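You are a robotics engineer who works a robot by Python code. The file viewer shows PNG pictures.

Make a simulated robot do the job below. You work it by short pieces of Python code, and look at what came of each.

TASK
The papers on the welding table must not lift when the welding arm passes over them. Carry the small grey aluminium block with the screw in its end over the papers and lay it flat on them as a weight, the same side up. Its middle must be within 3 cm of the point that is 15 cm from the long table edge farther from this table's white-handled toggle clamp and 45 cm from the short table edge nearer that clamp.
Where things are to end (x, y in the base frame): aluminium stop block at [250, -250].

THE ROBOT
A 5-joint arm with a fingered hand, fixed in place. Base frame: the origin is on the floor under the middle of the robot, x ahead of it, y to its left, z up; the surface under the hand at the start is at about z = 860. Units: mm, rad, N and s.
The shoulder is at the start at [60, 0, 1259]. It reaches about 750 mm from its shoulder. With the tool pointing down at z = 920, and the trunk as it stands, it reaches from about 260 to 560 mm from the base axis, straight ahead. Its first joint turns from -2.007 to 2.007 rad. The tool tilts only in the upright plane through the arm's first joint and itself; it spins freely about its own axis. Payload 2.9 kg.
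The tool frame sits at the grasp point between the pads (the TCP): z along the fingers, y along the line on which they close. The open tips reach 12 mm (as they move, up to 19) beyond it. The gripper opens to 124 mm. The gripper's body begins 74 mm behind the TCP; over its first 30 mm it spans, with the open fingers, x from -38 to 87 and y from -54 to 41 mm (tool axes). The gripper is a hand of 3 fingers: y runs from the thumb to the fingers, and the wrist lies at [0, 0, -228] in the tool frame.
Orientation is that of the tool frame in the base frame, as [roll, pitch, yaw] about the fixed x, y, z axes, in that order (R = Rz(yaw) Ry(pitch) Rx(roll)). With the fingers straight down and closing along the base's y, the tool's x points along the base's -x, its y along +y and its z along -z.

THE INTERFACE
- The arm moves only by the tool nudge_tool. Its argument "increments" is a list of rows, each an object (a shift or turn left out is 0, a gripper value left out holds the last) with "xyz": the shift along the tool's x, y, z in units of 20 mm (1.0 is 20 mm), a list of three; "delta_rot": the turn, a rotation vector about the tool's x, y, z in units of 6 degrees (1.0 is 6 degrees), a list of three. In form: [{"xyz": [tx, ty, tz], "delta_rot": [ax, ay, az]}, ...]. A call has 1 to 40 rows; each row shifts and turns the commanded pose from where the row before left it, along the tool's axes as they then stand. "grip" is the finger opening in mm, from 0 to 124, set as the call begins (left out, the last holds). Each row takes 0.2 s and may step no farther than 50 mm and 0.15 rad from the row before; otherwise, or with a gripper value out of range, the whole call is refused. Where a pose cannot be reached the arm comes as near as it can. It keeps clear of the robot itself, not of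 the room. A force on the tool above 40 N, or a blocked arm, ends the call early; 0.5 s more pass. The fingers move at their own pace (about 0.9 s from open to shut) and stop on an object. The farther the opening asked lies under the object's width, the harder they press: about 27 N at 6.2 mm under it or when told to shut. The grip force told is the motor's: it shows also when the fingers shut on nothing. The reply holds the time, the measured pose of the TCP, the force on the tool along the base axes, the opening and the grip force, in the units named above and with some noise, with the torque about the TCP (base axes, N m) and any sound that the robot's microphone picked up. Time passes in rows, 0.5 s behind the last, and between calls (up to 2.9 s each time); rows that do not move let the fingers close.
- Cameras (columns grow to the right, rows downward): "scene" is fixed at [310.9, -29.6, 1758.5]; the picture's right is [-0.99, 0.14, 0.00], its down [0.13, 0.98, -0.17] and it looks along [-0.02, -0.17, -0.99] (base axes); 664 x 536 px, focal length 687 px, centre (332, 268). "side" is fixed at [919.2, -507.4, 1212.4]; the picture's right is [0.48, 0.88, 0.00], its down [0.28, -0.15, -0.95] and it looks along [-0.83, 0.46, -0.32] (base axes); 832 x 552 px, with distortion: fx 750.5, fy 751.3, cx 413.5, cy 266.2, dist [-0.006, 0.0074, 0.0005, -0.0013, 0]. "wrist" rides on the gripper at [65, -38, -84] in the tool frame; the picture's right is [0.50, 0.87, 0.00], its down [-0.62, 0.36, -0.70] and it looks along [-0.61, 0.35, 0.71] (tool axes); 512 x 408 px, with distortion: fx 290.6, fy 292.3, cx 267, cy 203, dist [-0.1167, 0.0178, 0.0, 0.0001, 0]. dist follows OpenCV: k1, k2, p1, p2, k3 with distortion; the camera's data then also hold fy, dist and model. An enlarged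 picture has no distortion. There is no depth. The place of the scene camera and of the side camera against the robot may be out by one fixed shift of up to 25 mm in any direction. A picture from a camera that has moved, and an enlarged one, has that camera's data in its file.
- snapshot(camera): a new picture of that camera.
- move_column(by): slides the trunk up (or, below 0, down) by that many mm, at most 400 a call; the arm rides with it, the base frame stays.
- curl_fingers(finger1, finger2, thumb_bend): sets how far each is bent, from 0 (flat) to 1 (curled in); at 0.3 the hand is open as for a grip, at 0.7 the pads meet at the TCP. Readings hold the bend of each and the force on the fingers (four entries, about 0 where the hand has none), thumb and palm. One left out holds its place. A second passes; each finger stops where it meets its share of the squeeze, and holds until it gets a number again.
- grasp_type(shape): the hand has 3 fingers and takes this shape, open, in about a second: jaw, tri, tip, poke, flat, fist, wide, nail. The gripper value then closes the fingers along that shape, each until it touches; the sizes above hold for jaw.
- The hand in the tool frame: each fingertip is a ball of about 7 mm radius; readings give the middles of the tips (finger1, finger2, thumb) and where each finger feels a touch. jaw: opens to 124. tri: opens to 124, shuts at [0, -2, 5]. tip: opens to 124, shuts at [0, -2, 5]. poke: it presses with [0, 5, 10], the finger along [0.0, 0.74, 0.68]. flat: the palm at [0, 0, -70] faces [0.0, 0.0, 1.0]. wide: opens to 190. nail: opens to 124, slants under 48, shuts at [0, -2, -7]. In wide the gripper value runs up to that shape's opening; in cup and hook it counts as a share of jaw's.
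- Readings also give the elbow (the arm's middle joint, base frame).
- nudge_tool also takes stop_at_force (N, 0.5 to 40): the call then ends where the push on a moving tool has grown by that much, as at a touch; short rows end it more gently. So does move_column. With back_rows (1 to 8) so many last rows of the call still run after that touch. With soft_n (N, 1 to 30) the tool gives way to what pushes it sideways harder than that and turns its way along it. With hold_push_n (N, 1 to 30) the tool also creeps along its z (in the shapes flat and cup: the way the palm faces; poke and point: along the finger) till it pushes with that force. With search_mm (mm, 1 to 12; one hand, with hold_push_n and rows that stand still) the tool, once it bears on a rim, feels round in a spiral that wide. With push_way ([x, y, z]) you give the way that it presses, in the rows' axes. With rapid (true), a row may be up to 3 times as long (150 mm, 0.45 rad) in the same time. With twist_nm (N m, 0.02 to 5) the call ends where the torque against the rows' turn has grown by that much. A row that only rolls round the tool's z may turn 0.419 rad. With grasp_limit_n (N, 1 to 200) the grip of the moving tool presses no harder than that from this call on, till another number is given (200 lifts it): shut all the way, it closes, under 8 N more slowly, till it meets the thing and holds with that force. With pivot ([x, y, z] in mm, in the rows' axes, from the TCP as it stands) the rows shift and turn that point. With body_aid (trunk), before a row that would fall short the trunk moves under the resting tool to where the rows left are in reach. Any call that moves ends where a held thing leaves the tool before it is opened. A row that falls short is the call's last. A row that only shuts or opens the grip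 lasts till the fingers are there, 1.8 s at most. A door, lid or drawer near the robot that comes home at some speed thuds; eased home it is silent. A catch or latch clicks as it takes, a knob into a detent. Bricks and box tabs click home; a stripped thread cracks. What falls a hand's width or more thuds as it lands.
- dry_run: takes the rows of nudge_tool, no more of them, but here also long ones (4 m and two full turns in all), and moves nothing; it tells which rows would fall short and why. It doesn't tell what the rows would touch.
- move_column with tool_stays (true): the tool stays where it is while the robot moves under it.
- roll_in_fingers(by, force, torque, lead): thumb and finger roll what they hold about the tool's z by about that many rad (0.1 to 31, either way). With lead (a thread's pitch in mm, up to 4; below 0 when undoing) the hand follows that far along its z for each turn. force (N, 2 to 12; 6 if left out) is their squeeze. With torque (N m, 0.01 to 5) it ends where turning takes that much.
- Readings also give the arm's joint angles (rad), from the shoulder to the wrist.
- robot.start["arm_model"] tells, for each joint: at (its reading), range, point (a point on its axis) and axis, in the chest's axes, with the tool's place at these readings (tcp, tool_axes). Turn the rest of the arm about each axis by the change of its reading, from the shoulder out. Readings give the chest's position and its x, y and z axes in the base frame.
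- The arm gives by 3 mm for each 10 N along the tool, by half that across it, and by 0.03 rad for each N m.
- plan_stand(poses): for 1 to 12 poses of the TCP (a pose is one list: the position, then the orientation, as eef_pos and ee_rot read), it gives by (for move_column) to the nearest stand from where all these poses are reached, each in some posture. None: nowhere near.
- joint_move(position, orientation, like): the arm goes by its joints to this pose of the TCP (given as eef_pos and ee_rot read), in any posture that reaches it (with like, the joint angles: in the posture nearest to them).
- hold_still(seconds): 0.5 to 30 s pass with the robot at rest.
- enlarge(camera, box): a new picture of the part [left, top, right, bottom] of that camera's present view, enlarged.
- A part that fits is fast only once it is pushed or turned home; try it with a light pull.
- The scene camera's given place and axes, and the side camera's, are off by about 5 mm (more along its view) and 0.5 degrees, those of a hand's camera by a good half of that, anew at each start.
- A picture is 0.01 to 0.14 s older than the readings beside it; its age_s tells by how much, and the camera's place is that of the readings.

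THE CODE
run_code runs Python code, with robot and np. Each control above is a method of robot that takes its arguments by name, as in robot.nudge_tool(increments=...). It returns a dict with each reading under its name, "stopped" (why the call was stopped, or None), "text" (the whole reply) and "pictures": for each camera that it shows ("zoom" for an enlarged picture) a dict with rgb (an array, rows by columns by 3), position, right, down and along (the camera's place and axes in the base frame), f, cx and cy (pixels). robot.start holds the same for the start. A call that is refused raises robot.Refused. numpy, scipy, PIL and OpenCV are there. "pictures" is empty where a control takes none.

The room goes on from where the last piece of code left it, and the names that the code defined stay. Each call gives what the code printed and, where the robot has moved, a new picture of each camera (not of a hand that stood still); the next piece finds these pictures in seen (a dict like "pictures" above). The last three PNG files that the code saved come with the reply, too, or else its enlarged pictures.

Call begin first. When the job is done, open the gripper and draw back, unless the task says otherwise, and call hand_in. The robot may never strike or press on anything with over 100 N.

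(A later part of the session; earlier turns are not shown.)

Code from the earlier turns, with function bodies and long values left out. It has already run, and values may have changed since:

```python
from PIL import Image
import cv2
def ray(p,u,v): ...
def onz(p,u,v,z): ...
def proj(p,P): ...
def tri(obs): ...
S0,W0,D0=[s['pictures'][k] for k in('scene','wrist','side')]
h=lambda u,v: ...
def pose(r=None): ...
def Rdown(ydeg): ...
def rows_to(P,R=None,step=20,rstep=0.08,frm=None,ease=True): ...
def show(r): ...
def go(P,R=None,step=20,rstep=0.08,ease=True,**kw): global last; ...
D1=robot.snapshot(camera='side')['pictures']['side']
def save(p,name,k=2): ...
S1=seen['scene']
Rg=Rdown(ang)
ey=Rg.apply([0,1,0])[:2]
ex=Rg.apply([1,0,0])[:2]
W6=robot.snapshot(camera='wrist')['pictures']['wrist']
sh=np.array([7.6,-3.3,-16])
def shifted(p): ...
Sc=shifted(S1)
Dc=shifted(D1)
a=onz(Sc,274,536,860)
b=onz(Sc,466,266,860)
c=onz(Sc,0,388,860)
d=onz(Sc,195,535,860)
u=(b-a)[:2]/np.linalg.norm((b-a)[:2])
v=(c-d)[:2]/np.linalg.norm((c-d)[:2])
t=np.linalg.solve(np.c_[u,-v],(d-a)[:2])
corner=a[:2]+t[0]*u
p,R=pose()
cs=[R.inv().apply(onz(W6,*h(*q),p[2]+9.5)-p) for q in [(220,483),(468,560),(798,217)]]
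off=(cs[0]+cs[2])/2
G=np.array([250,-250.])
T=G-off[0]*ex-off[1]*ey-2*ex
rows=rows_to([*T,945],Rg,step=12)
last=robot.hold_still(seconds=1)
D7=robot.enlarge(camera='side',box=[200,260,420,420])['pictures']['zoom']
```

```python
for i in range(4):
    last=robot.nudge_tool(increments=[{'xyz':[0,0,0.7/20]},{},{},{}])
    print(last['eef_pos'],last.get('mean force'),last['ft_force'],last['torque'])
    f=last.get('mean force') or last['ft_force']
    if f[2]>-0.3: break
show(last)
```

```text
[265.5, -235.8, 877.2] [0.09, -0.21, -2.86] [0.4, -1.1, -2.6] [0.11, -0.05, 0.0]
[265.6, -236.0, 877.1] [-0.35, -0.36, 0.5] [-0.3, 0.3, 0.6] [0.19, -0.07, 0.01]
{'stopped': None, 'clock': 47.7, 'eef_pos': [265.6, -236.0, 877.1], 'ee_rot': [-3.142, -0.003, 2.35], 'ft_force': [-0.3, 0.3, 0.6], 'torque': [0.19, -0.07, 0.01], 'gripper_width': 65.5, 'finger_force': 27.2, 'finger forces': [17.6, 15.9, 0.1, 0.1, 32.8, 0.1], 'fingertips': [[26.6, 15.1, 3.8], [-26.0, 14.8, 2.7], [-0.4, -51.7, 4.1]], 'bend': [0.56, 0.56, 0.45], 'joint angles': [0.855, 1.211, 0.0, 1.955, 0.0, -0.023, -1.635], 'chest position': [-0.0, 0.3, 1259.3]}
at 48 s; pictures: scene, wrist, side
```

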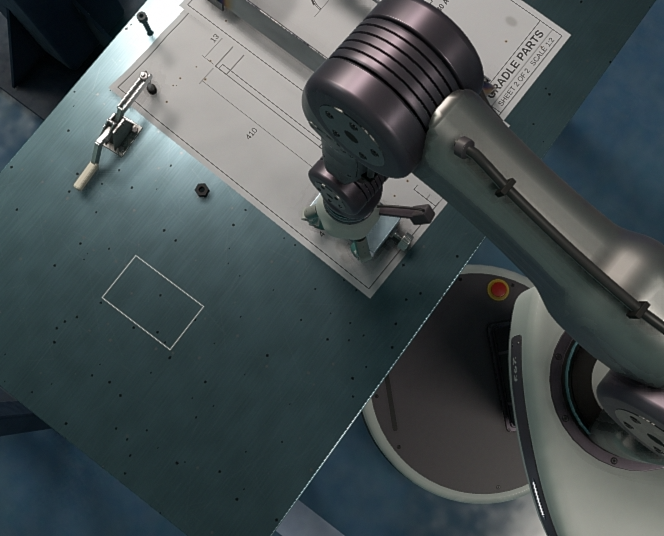

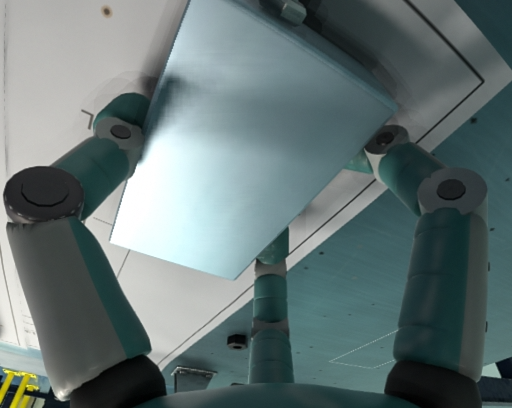

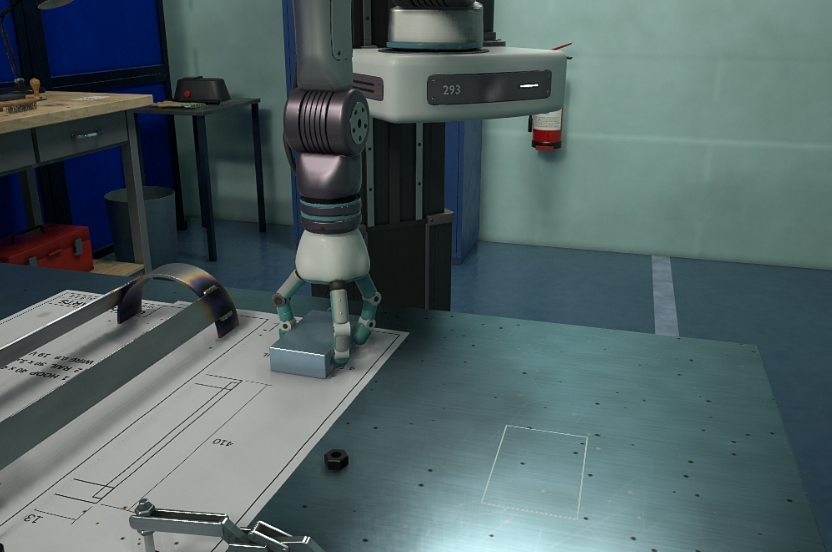

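```python
last=robot.nudge_tool(increments=[{}]*5,grip=124); print(last['text'])
W8=robot.snapshot(camera='wrist')['pictures']['wrist']; save(W8,'w8.png')
D8=robot.enlarge(camera='side',box=[200,260,420,420])['pictures']['zoom']; save(D8,'d8.png',1)
```

```text
clock: 50.2
eef_pos: [265.6, -235.6, 877.1]
ee_rot: [-3.142, -0.001, 2.35]
ft_force: [-0.2, 0.5, 0.8]
mean force: [0.08, -0.06, -0.4]
torque: [-0.01, 0.03, -0.03]
gripper_width: 123.7
finger_force: 0.1
shape: jaw
bend: [0.3, 0.3, 0.3]
finger forces: [0.0, 0.1, 0.0, 0.0, 0.1, 0.0]
fingertips: [[58.9, 33.4, 5.3], [-60.1, 35.0, 3.9], [0.3, -68.9, 5.5]]
joint angles: [0.855, 1.211, 0.0, 1.96, 0.0, -0.03, -1.635]
elbow: [248.0, -217.6, 1330.1]
joints allow a turn about the tool's z of: [4.538, -1.222]
trunk travel left (down, up): [-800.0, 190.0]
chest position: [0.1, 0.3, 1259.3]
chest axes: [[1.0, 0.0, -0.0003], [0.0, 1.0, 0.0003], [0.0003, -0.0003, 1.0]]
at 50 s; pictures: scene, wrist, side, w8.png, d8.png
```

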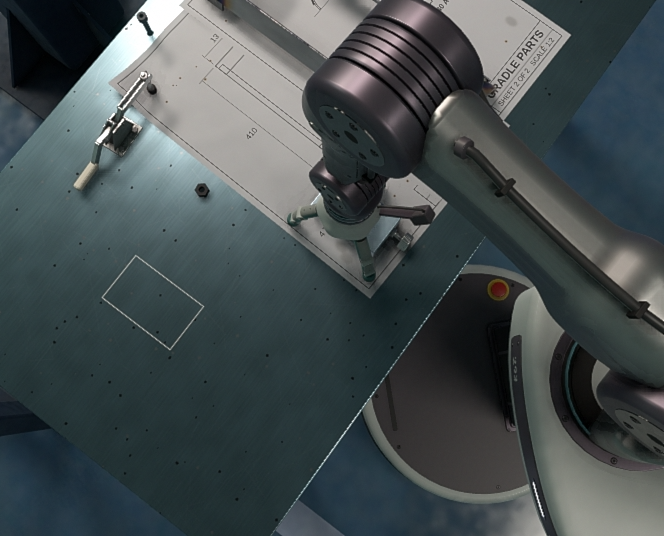

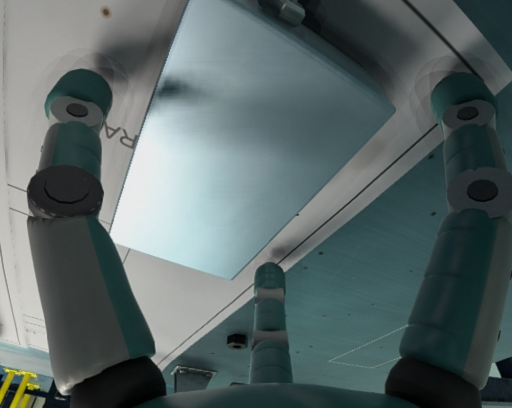

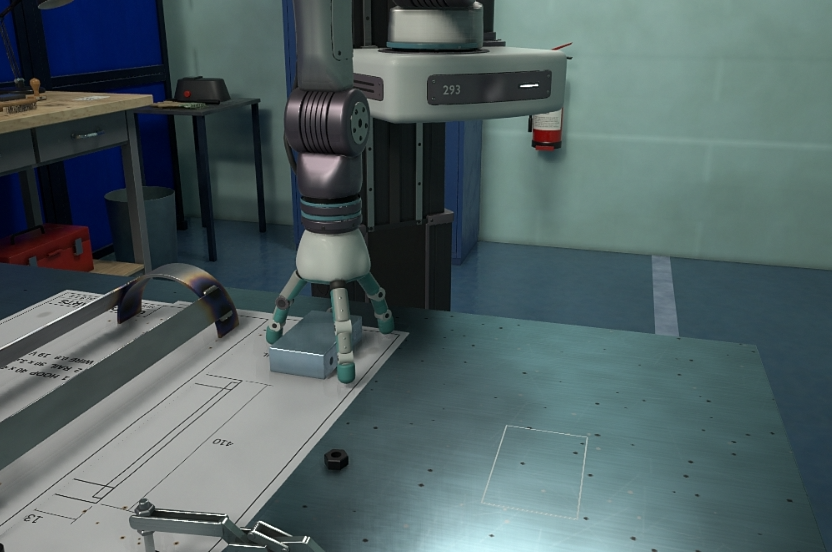

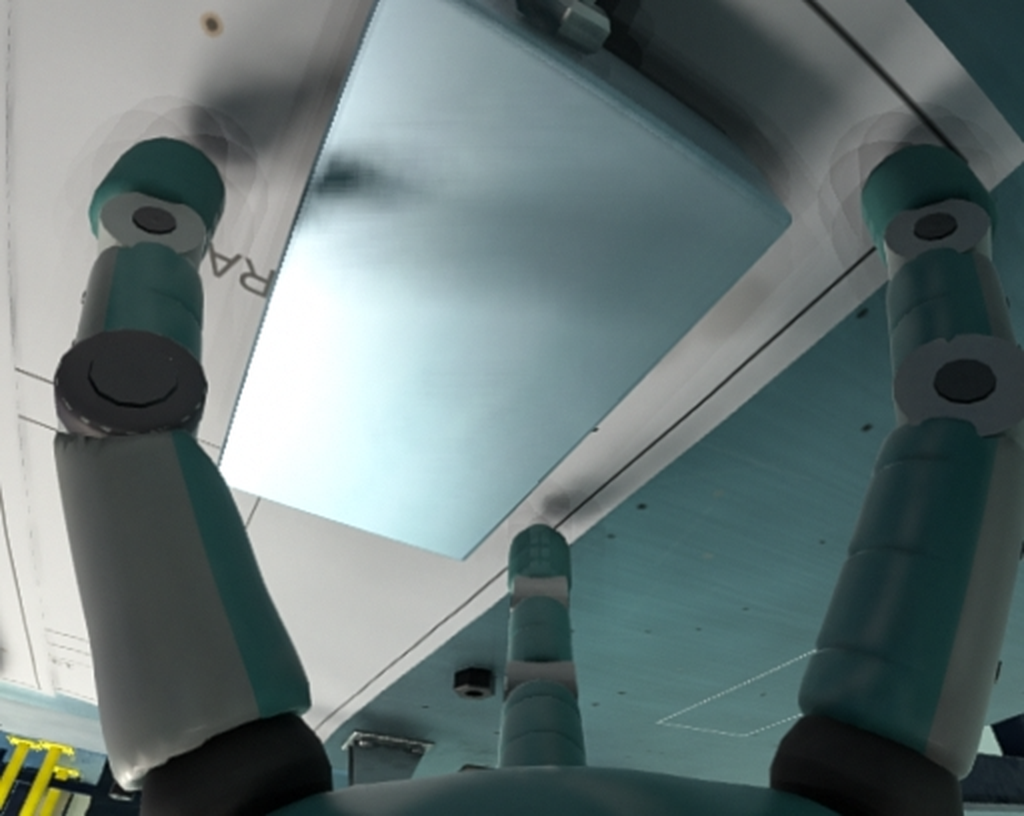

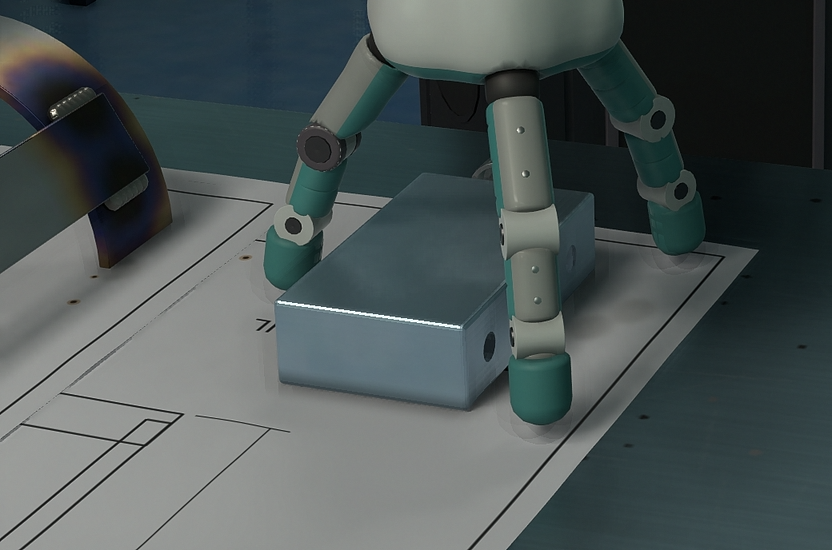

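```python
last=robot.nudge_tool(increments=[{'xyz':[0,0,-z/20]} for z in (3,6,10,15,20,20,20,15,8)]); show(last)
W9=robot.snapshot(camera='wrist')['pictures']['wrist']; save(W9,'w9.png')
r=go([430,-30,1060],Rg,step=20)
S9=robot.snapshot(camera='scene')['pictures']['scene']; save(S9,'s9.png')
D9=robot.enlarge(camera='side',box=[200,260,420,420])['pictures']['zoom']; save(D9,'d9.png',1)
```

```text
{'stopped': None, 'clock': 52.6, 'eef_pos': [265.1, -237.9, 991.4], 'ee_rot': [-3.142, -0.001, 2.35], 'ft_force': [-0.4, 0.6, -0.2], 'torque': [0.01, -0.02, 0.01], 'gripper_width': 123.7, 'finger_force': 0.0, 'finger forces': [0.0, 0.0, 0.0, 0.1, 0.0, 0.1], 'fingertips': [[58.9, 33.4, 5.3], [-60.1, 35.0, 3.9], [0.3, -68.9, 5.5]], 'bend': [0.3, 0.3, 0.3], 'joint angles': [0.86, 0.82, 0.0, 2.126, 0.0, 0.195, -1.641], 'chest position': [-0.1, 0.4, 1259.3]}
{'stopped': None, 'clock': 56.8, 'eef_pos': [427.2, -28.2, 1061.1], 'ee_rot': [-3.14, -0.001, 2.35], 'ft_force': [-0.4, -0.4, -0.5], 'torque': [0.01, -0.01, 0.03], 'gripper_width': 123.7, 'finger_force': 0.0, 'finger forces': [0.1, 0.0, 0.0, 0.0, 0.0, 0.0], 'fingertips': [[58.9, 33.4, 5.3], [-60.1, 35.0, 3.9], [0.3, -68.9, 5.5]], 'bend': [0.3, 0.3, 0.3], 'joint angles': [0.082, 0.71, 0.0, 1.843, 0.0, 0.59, -0.862], 'chest position': [0.6, 0.3, 1258.6]}
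at 57 s; pictures: scene, wrist, side, w9.png, s9.png, d9.png
```

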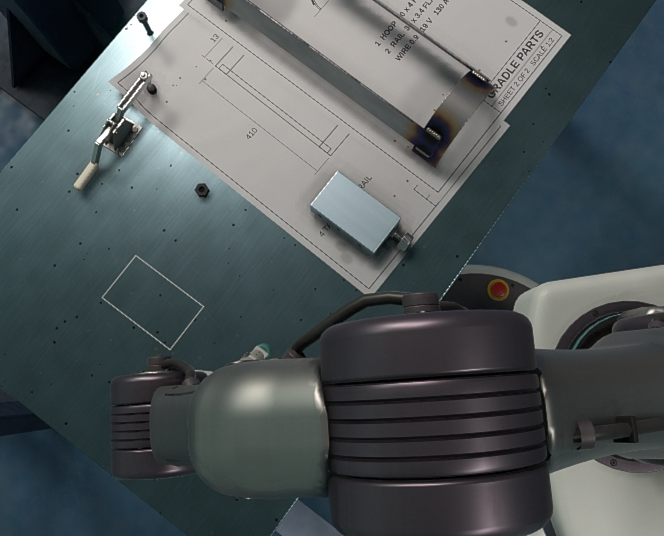

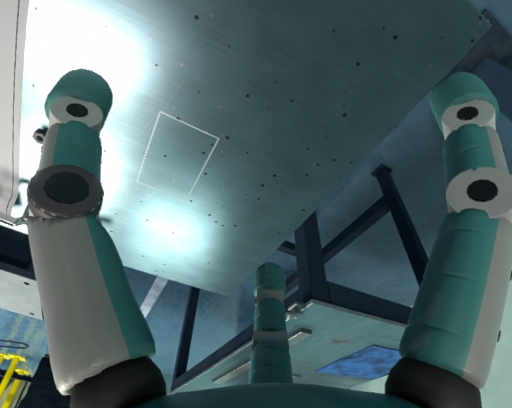

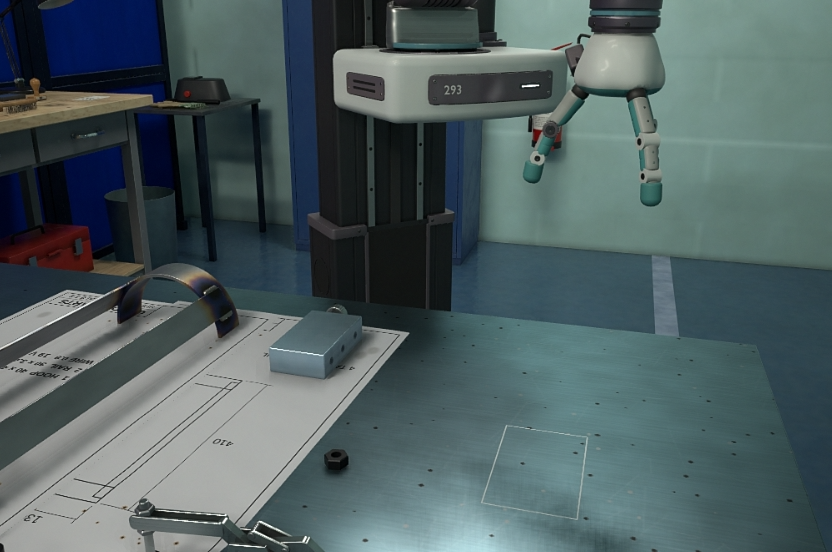

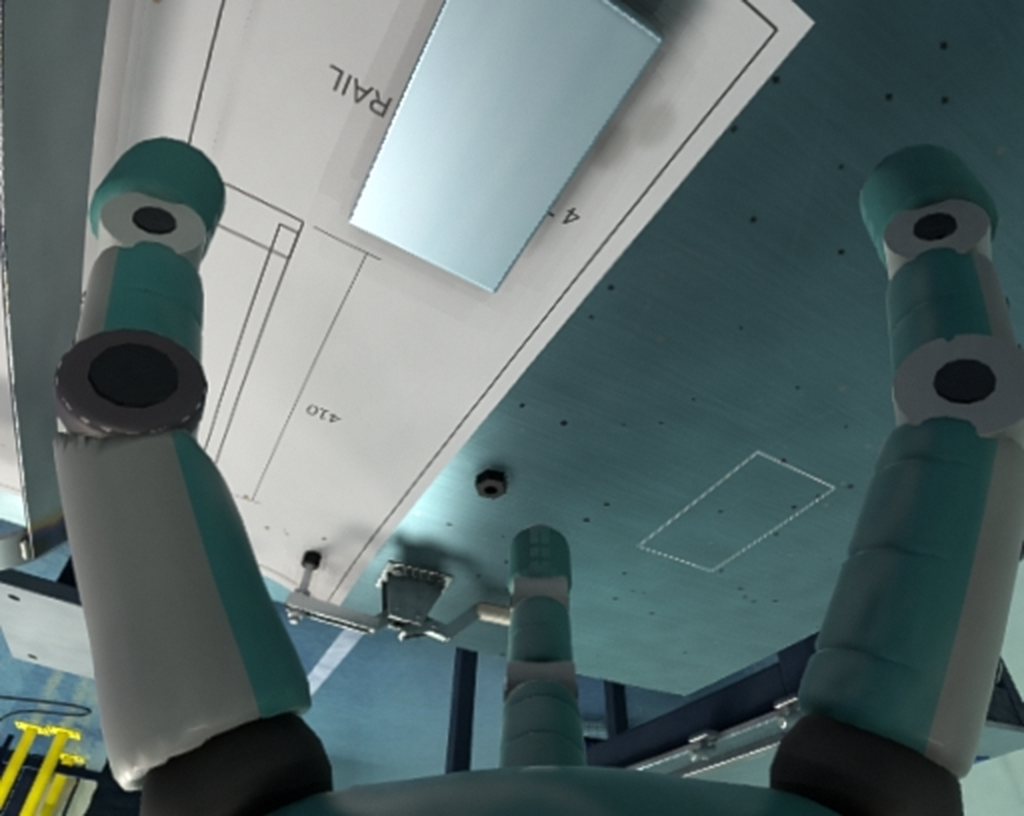

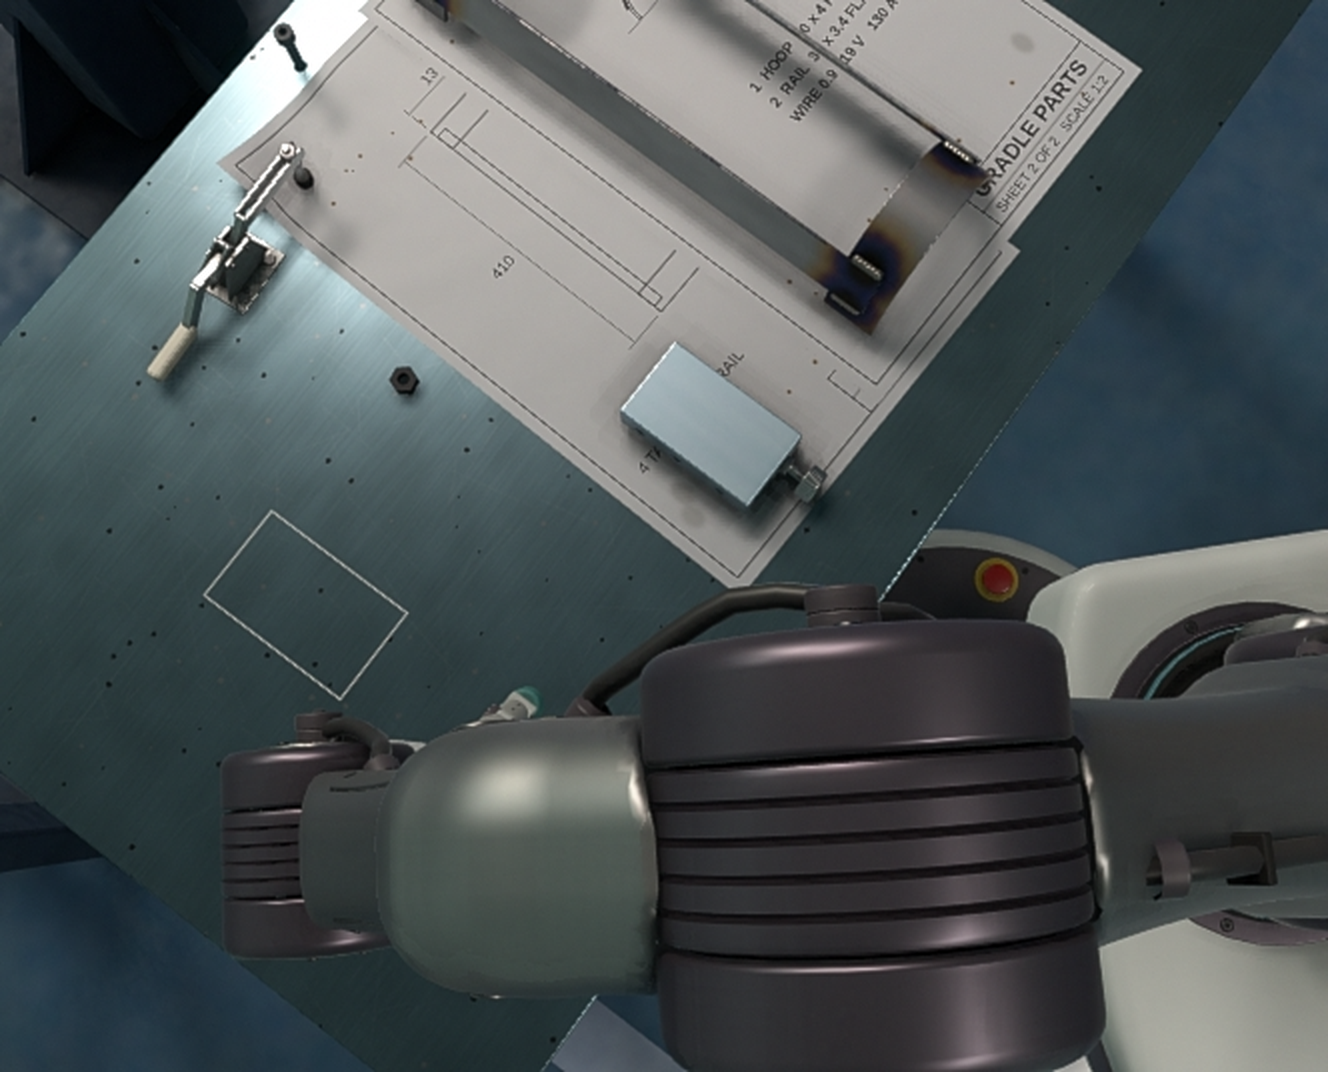

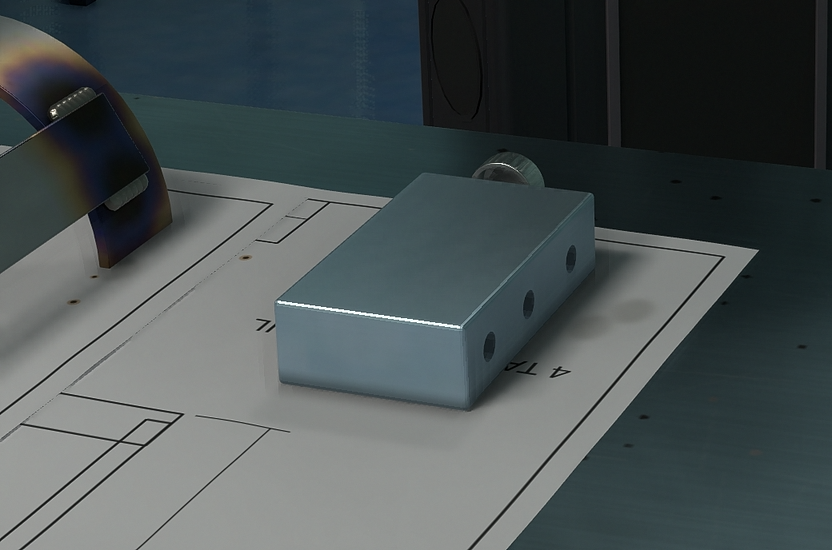

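```python
Sc=shifted(S9)
cs=np.array([onz(Sc,*h(*q),886) for q in [(674,342),(621,411),(749,506),(801,437)]]); m=cs.mean(0); print('scene',m)
print('from short edge',(m[:2]-corner)@u,'from long edge',(m[:2]-corner)@v)
print('wrist',(onz(W9,*h(350,221),886)+onz(W9,*h(662,40),886))/2)
Z=robot.enlarge(camera='scene',box=[90,0,230,130])['pictures']['zoom']; save(Z,'z_corner.png',1)
last=robot.hold_still(seconds=3)
S10=robot.snapshot(camera='scene')['pictures']['scene']
ims=[Image.fromarray(q['rgb']).crop((90,0,230,130)).resize((560,520),Image.LANCZOS) for q in (S0,S9,S10)]
o=Image.new('RGB',(1680,520)); [o.paste(im,(560*i,0)) for i,im in enumerate(ims)]; o.save('cmp.png')
df=np.abs(cv2.GaussianBlur(S10['rgb'],(3,3),0).astype(int)-cv2.GaussianBlur(S1['rgb'],(3,3),0).astype(int)).max(2)
Image.fromarray(np.clip(df*4,0,255).astype('uint8')).resize((1328,1072)).save('diff.png')
```

```text
scene [ 258.7 -249.   886. ]
from short edge 437.29820268330377 from long edge 146.27140431683011
wrist [ 251.3 -249.6  886. ]
at 60 s; pictures: scene, wrist, side, z_corner.png, cmp.png, diff.png
```

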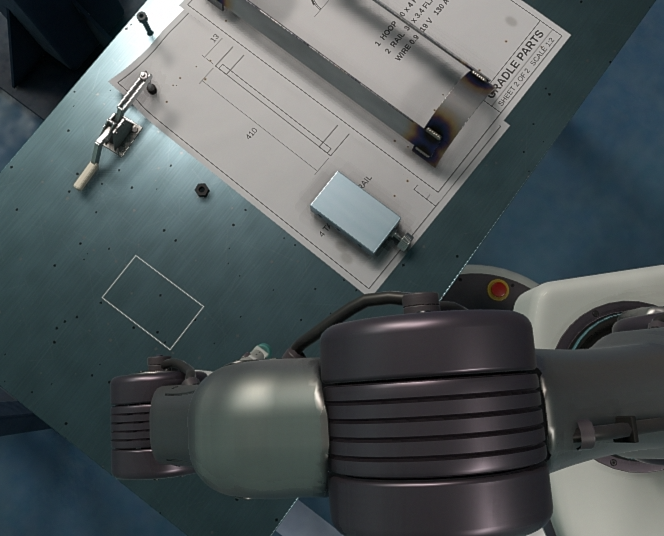

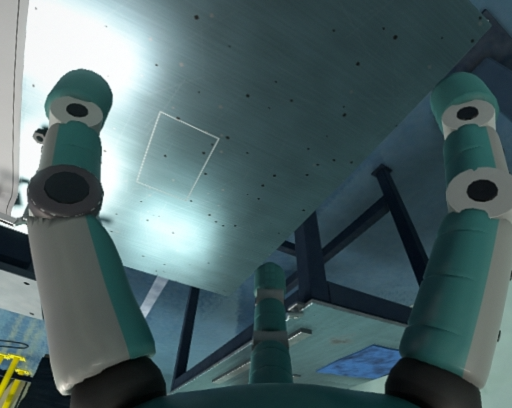

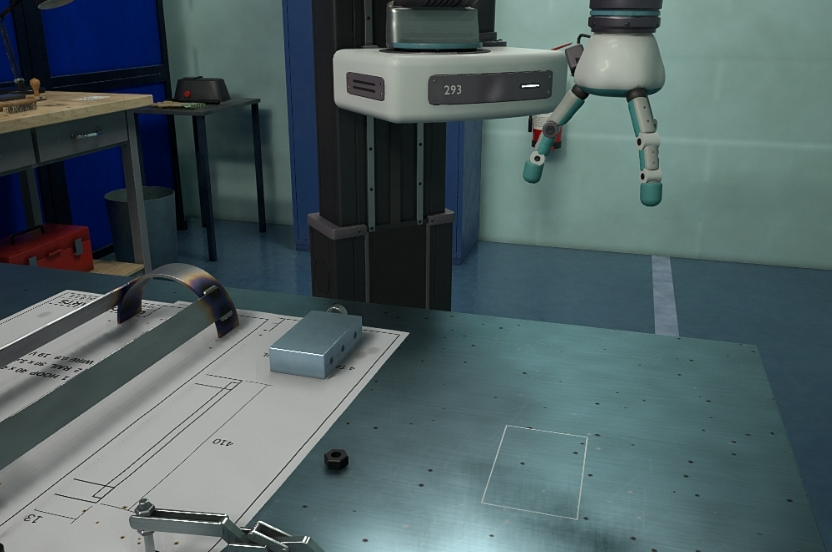

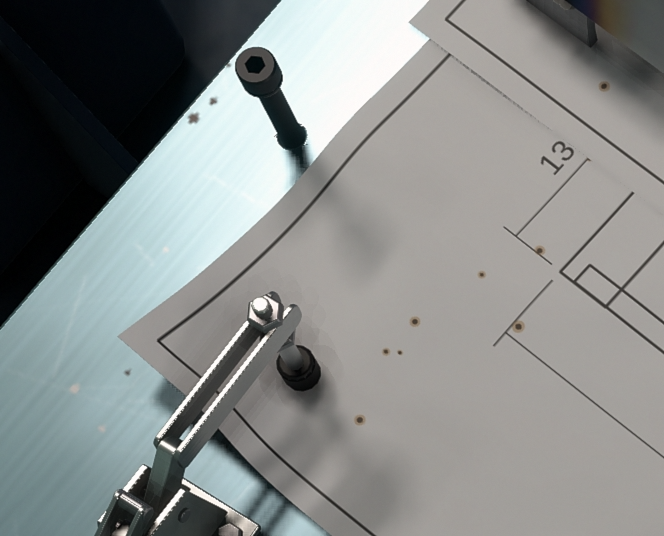

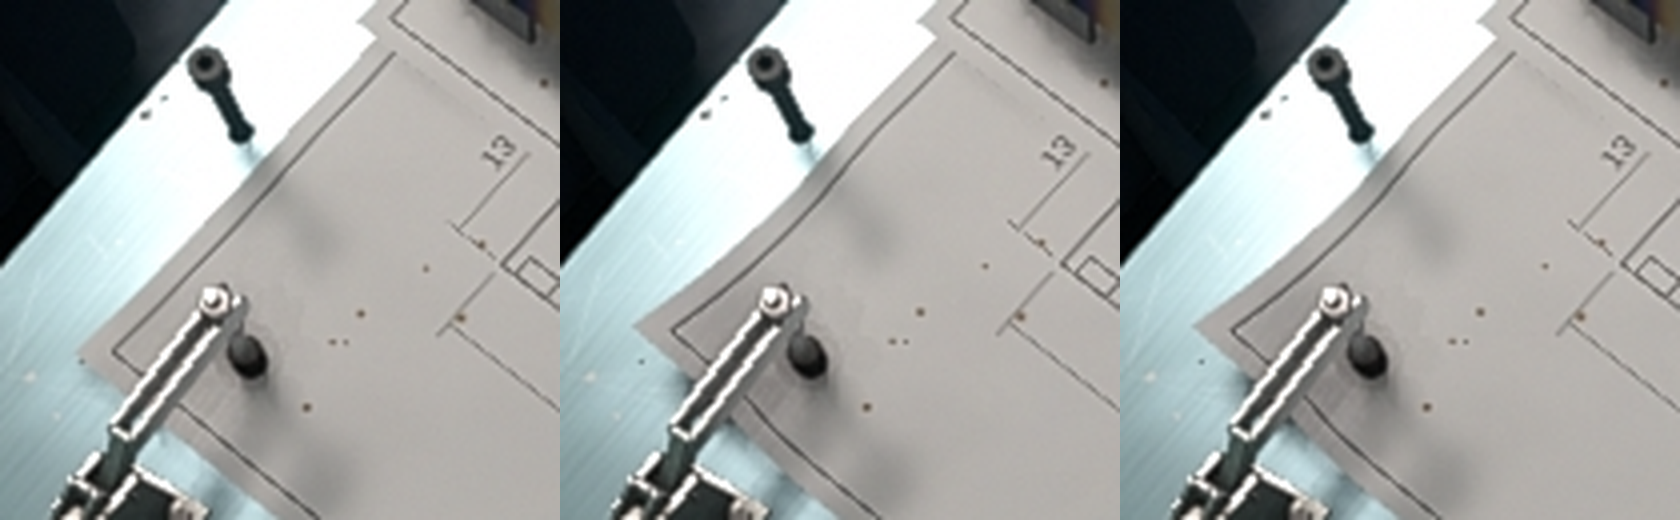

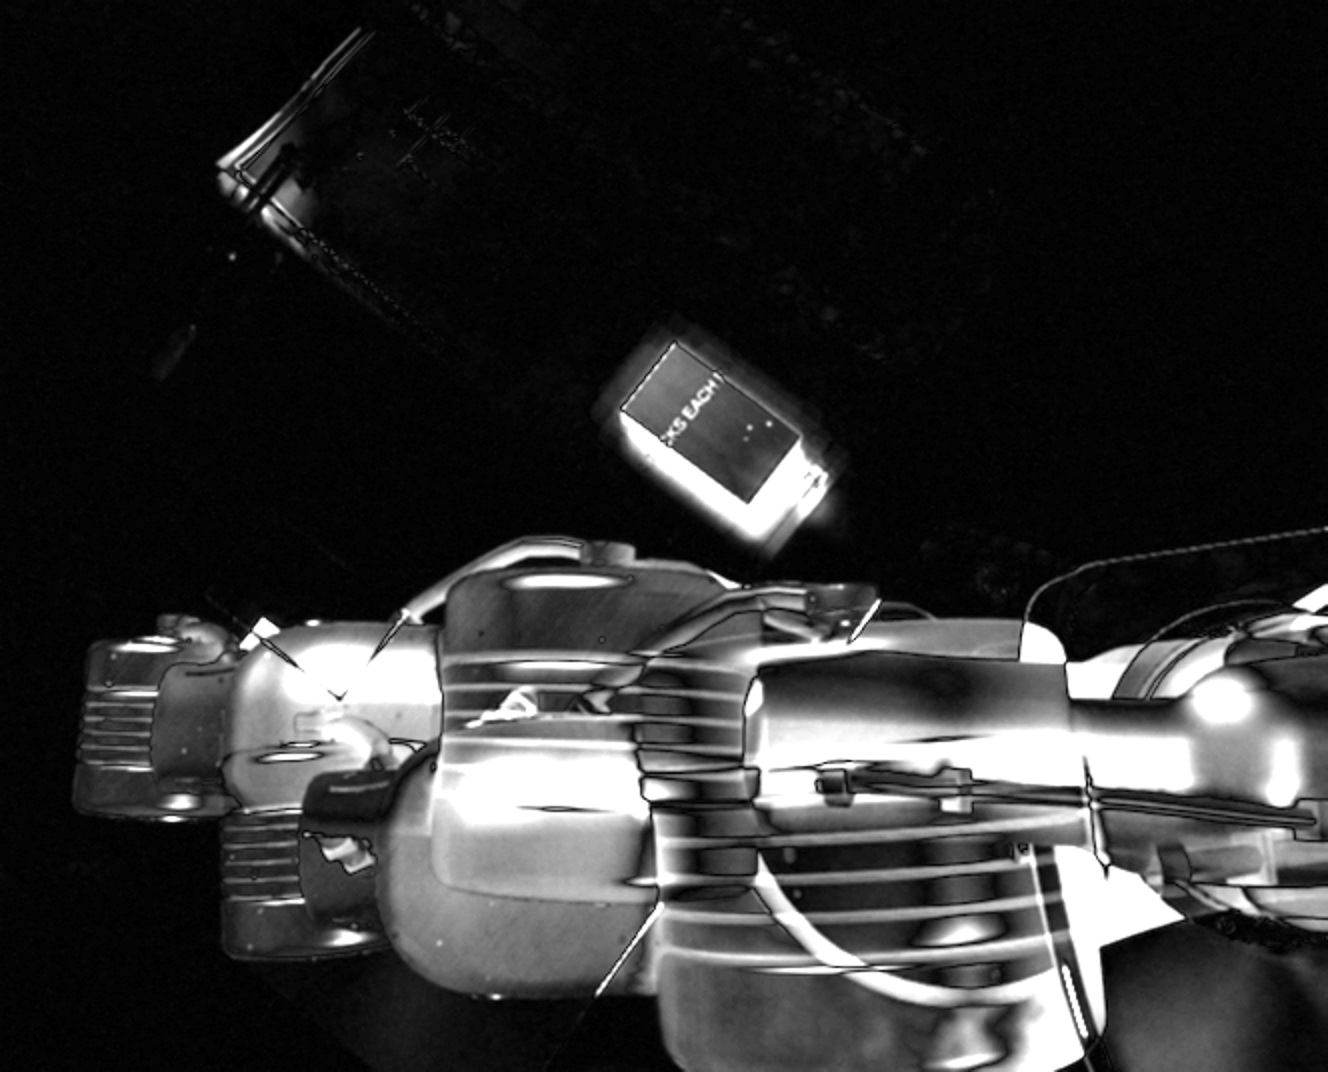

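```python
Rl=Rdown(22)
rows=rows_to([410,-300,1040],Rl,step=18); print(robot.dry_run(increments=rows)['text'])
last=robot.nudge_tool(increments=rows); show(last)
W10=robot.snapshot(camera='wrist')['pictures']['wrist']
q=proj(W10,[590,-490,870]); print(q)
box=[int(q[0]-90),int(q[1]-72),int(q[0]+90),int(q[1]+72)]
Z10=robot.enlarge(camera='wrist',box=box)['pictures']['zoom']; save(Z10,'z10.png',2)
```

```text
every row is in reach
fingertips at the last pose, as now bent (base frame): [[422.0, -233.0, 1034.0], [468.0, -343.0, 1035.0], [349.0, -327.0, 1033.0]]
{'stopped': None, 'clock': 64.5, 'eef_pos': [413.3, -300.2, 1038.6], 'ee_rot': [-3.139, -0.005, 1.956], 'ft_force': [0.0, -0.9, -1.0], 'torque': [0.02, 0.02, 0.02], 'gripper_width': 123.7, 'finger_force': 0.1, 'finger forces': [0.1, 0.1, 0.1, 0.0, 0.0, 0.0], 'fingertips': [[58.9, 33.4, 5.3], [-60.1, 35.0, 3.9], [0.3, -68.9, 5.5]], 'bend': [0.3, 0.3, 0.3], 'joint angles': [0.705, 1.018, 0.0, 1.237, 0.0, 0.892, -1.089], 'chest position': [1.9, 0.8, 1257.2]}
[239.3 244.5]
at 64 s; pictures: scene, wrist, side, z10.png
```

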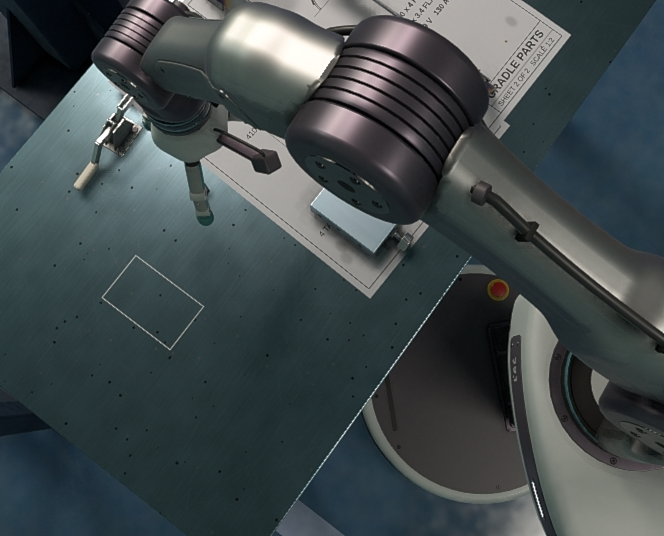

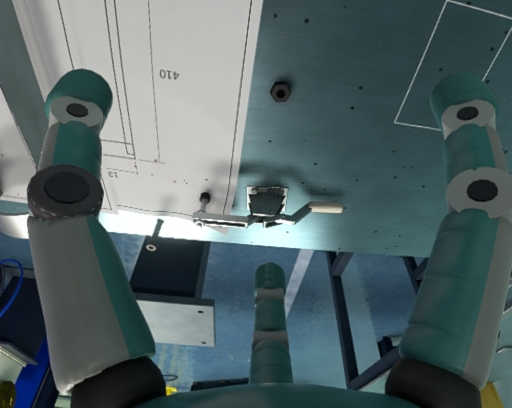

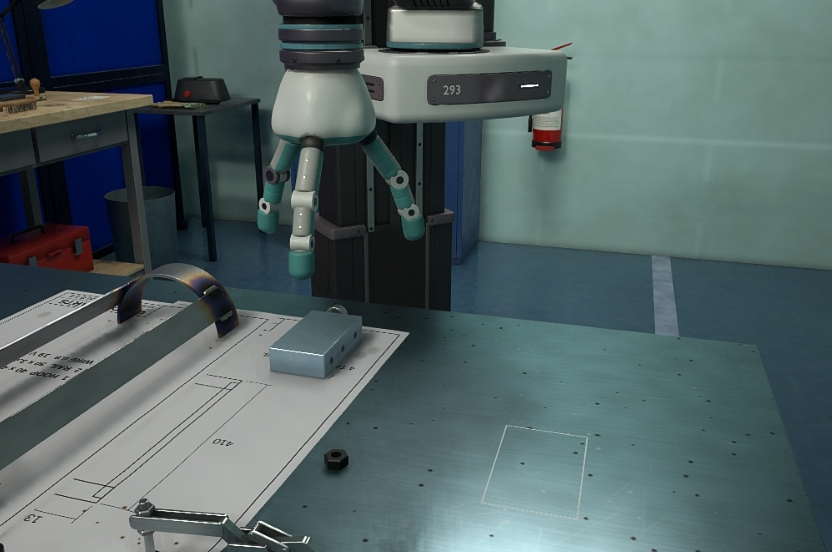

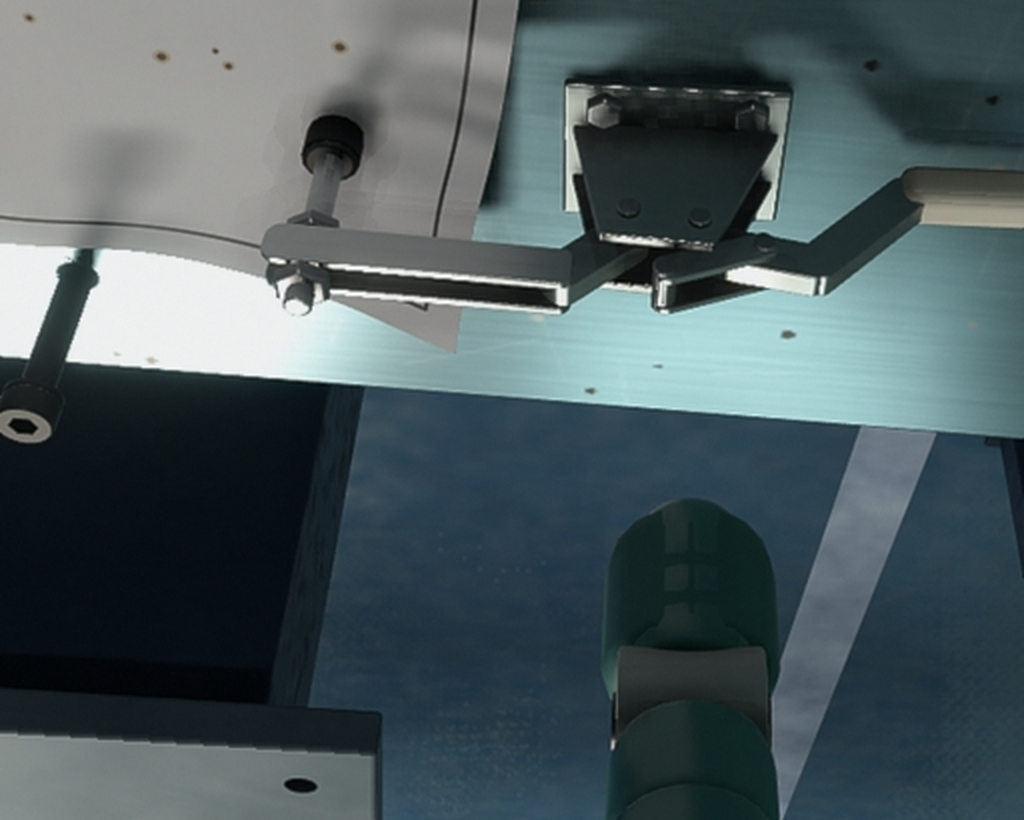

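```python
Zs=shifted(Z)
P,e=tri([(Zs,118,337),(Z10,*h(456,353))]); print('corner now',P,e)
print('corner start',onz(shifted(S0),90+78/4,357/4,861))
print('spatter',tri([(Zs,360,420),(Z10,*h(339,47))]),tri([(Zs,415,321),(Z10,*h(161,56))]))
print('pad',tri([(Zs,298,367),(Z10,*h(333,143))]))
r=go([400,0,1066],Rg,step=18)
last=robot.hold_still(seconds=5)
Z2=robot.enlarge(camera='scene',box=[90,0,230,130])['pictures']['zoom']; save(Z2,'z_corner2.png',1)
```

```text
corner now [ 558.1 -476.2  879.9] [4.1, 4.1]
corner start [ 564.5 -471.   861. ]
spatter (array([ 488., -449.,  853.]), [3.8, 3.8]) (array([ 464.7, -478.5,  857.8]), [4.1, 4.1])
pad (array([ 506.2, -469.5,  855.2]), [3.9, 3.9])
{'stopped': None, 'clock': 69.4, 'eef_pos': [398.4, -0.9, 1066.6], 'ee_rot': [3.136, 0.008, 2.35], 'ft_force': [-0.3, 0.6, 1.2], 'torque': [0.02, 0.01, 0.0], 'gripper_width': 123.7, 'finger_force': 0.0, 'finger forces': [0.1, 0.1, 0.1, 0.1, 0.0, 0.0], 'fingertips': [[58.9, 33.4, 5.3], [-60.1, 35.0, 3.9], [0.3, -68.9, 5.5]], 'bend': [0.3, 0.3, 0.3], 'joint angles': [0.005, 0.621, 0.0, 2.025, 0.0, 0.483, -0.785], 'chest position': [0.2, 0.7, 1259.6]}
at 74 s; pictures: scene, wrist, side, z_corner2.png
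```

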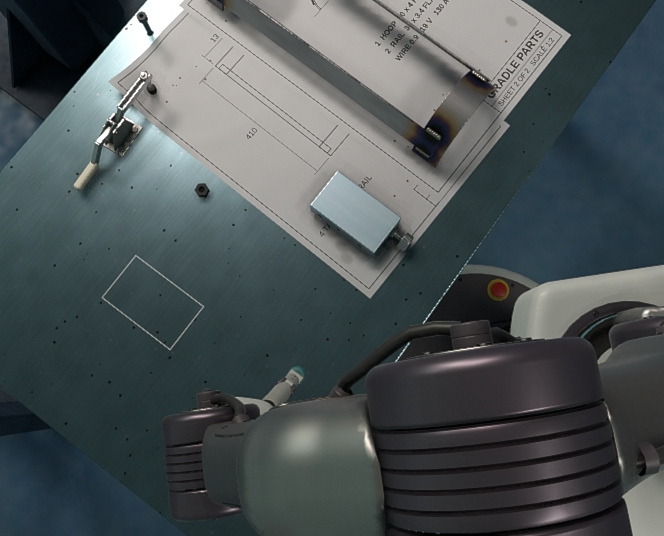

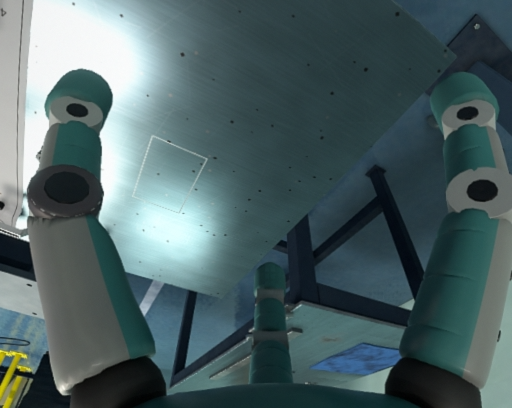

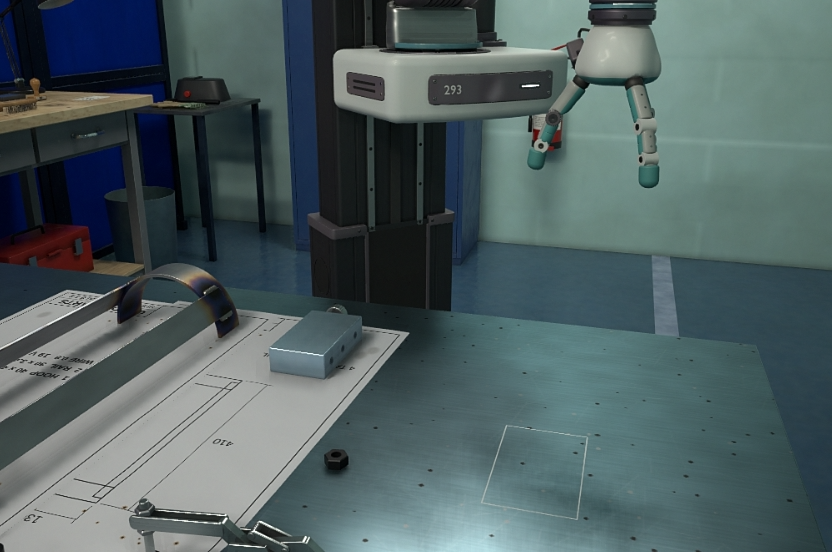

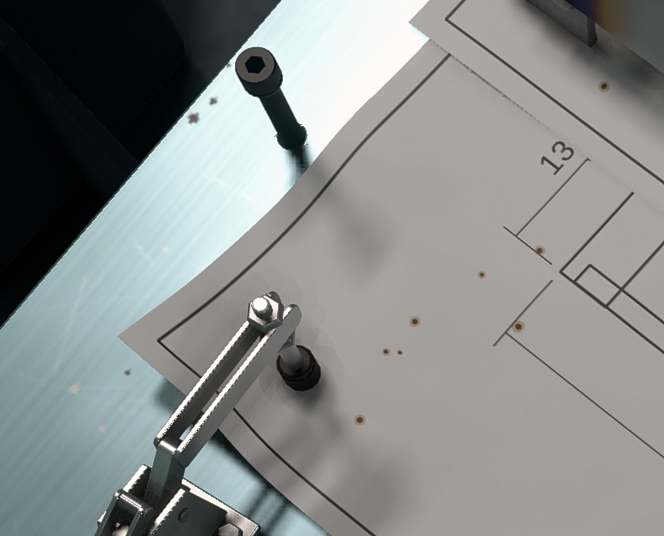

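Request:
hand_in()

```text
Handed in.
```

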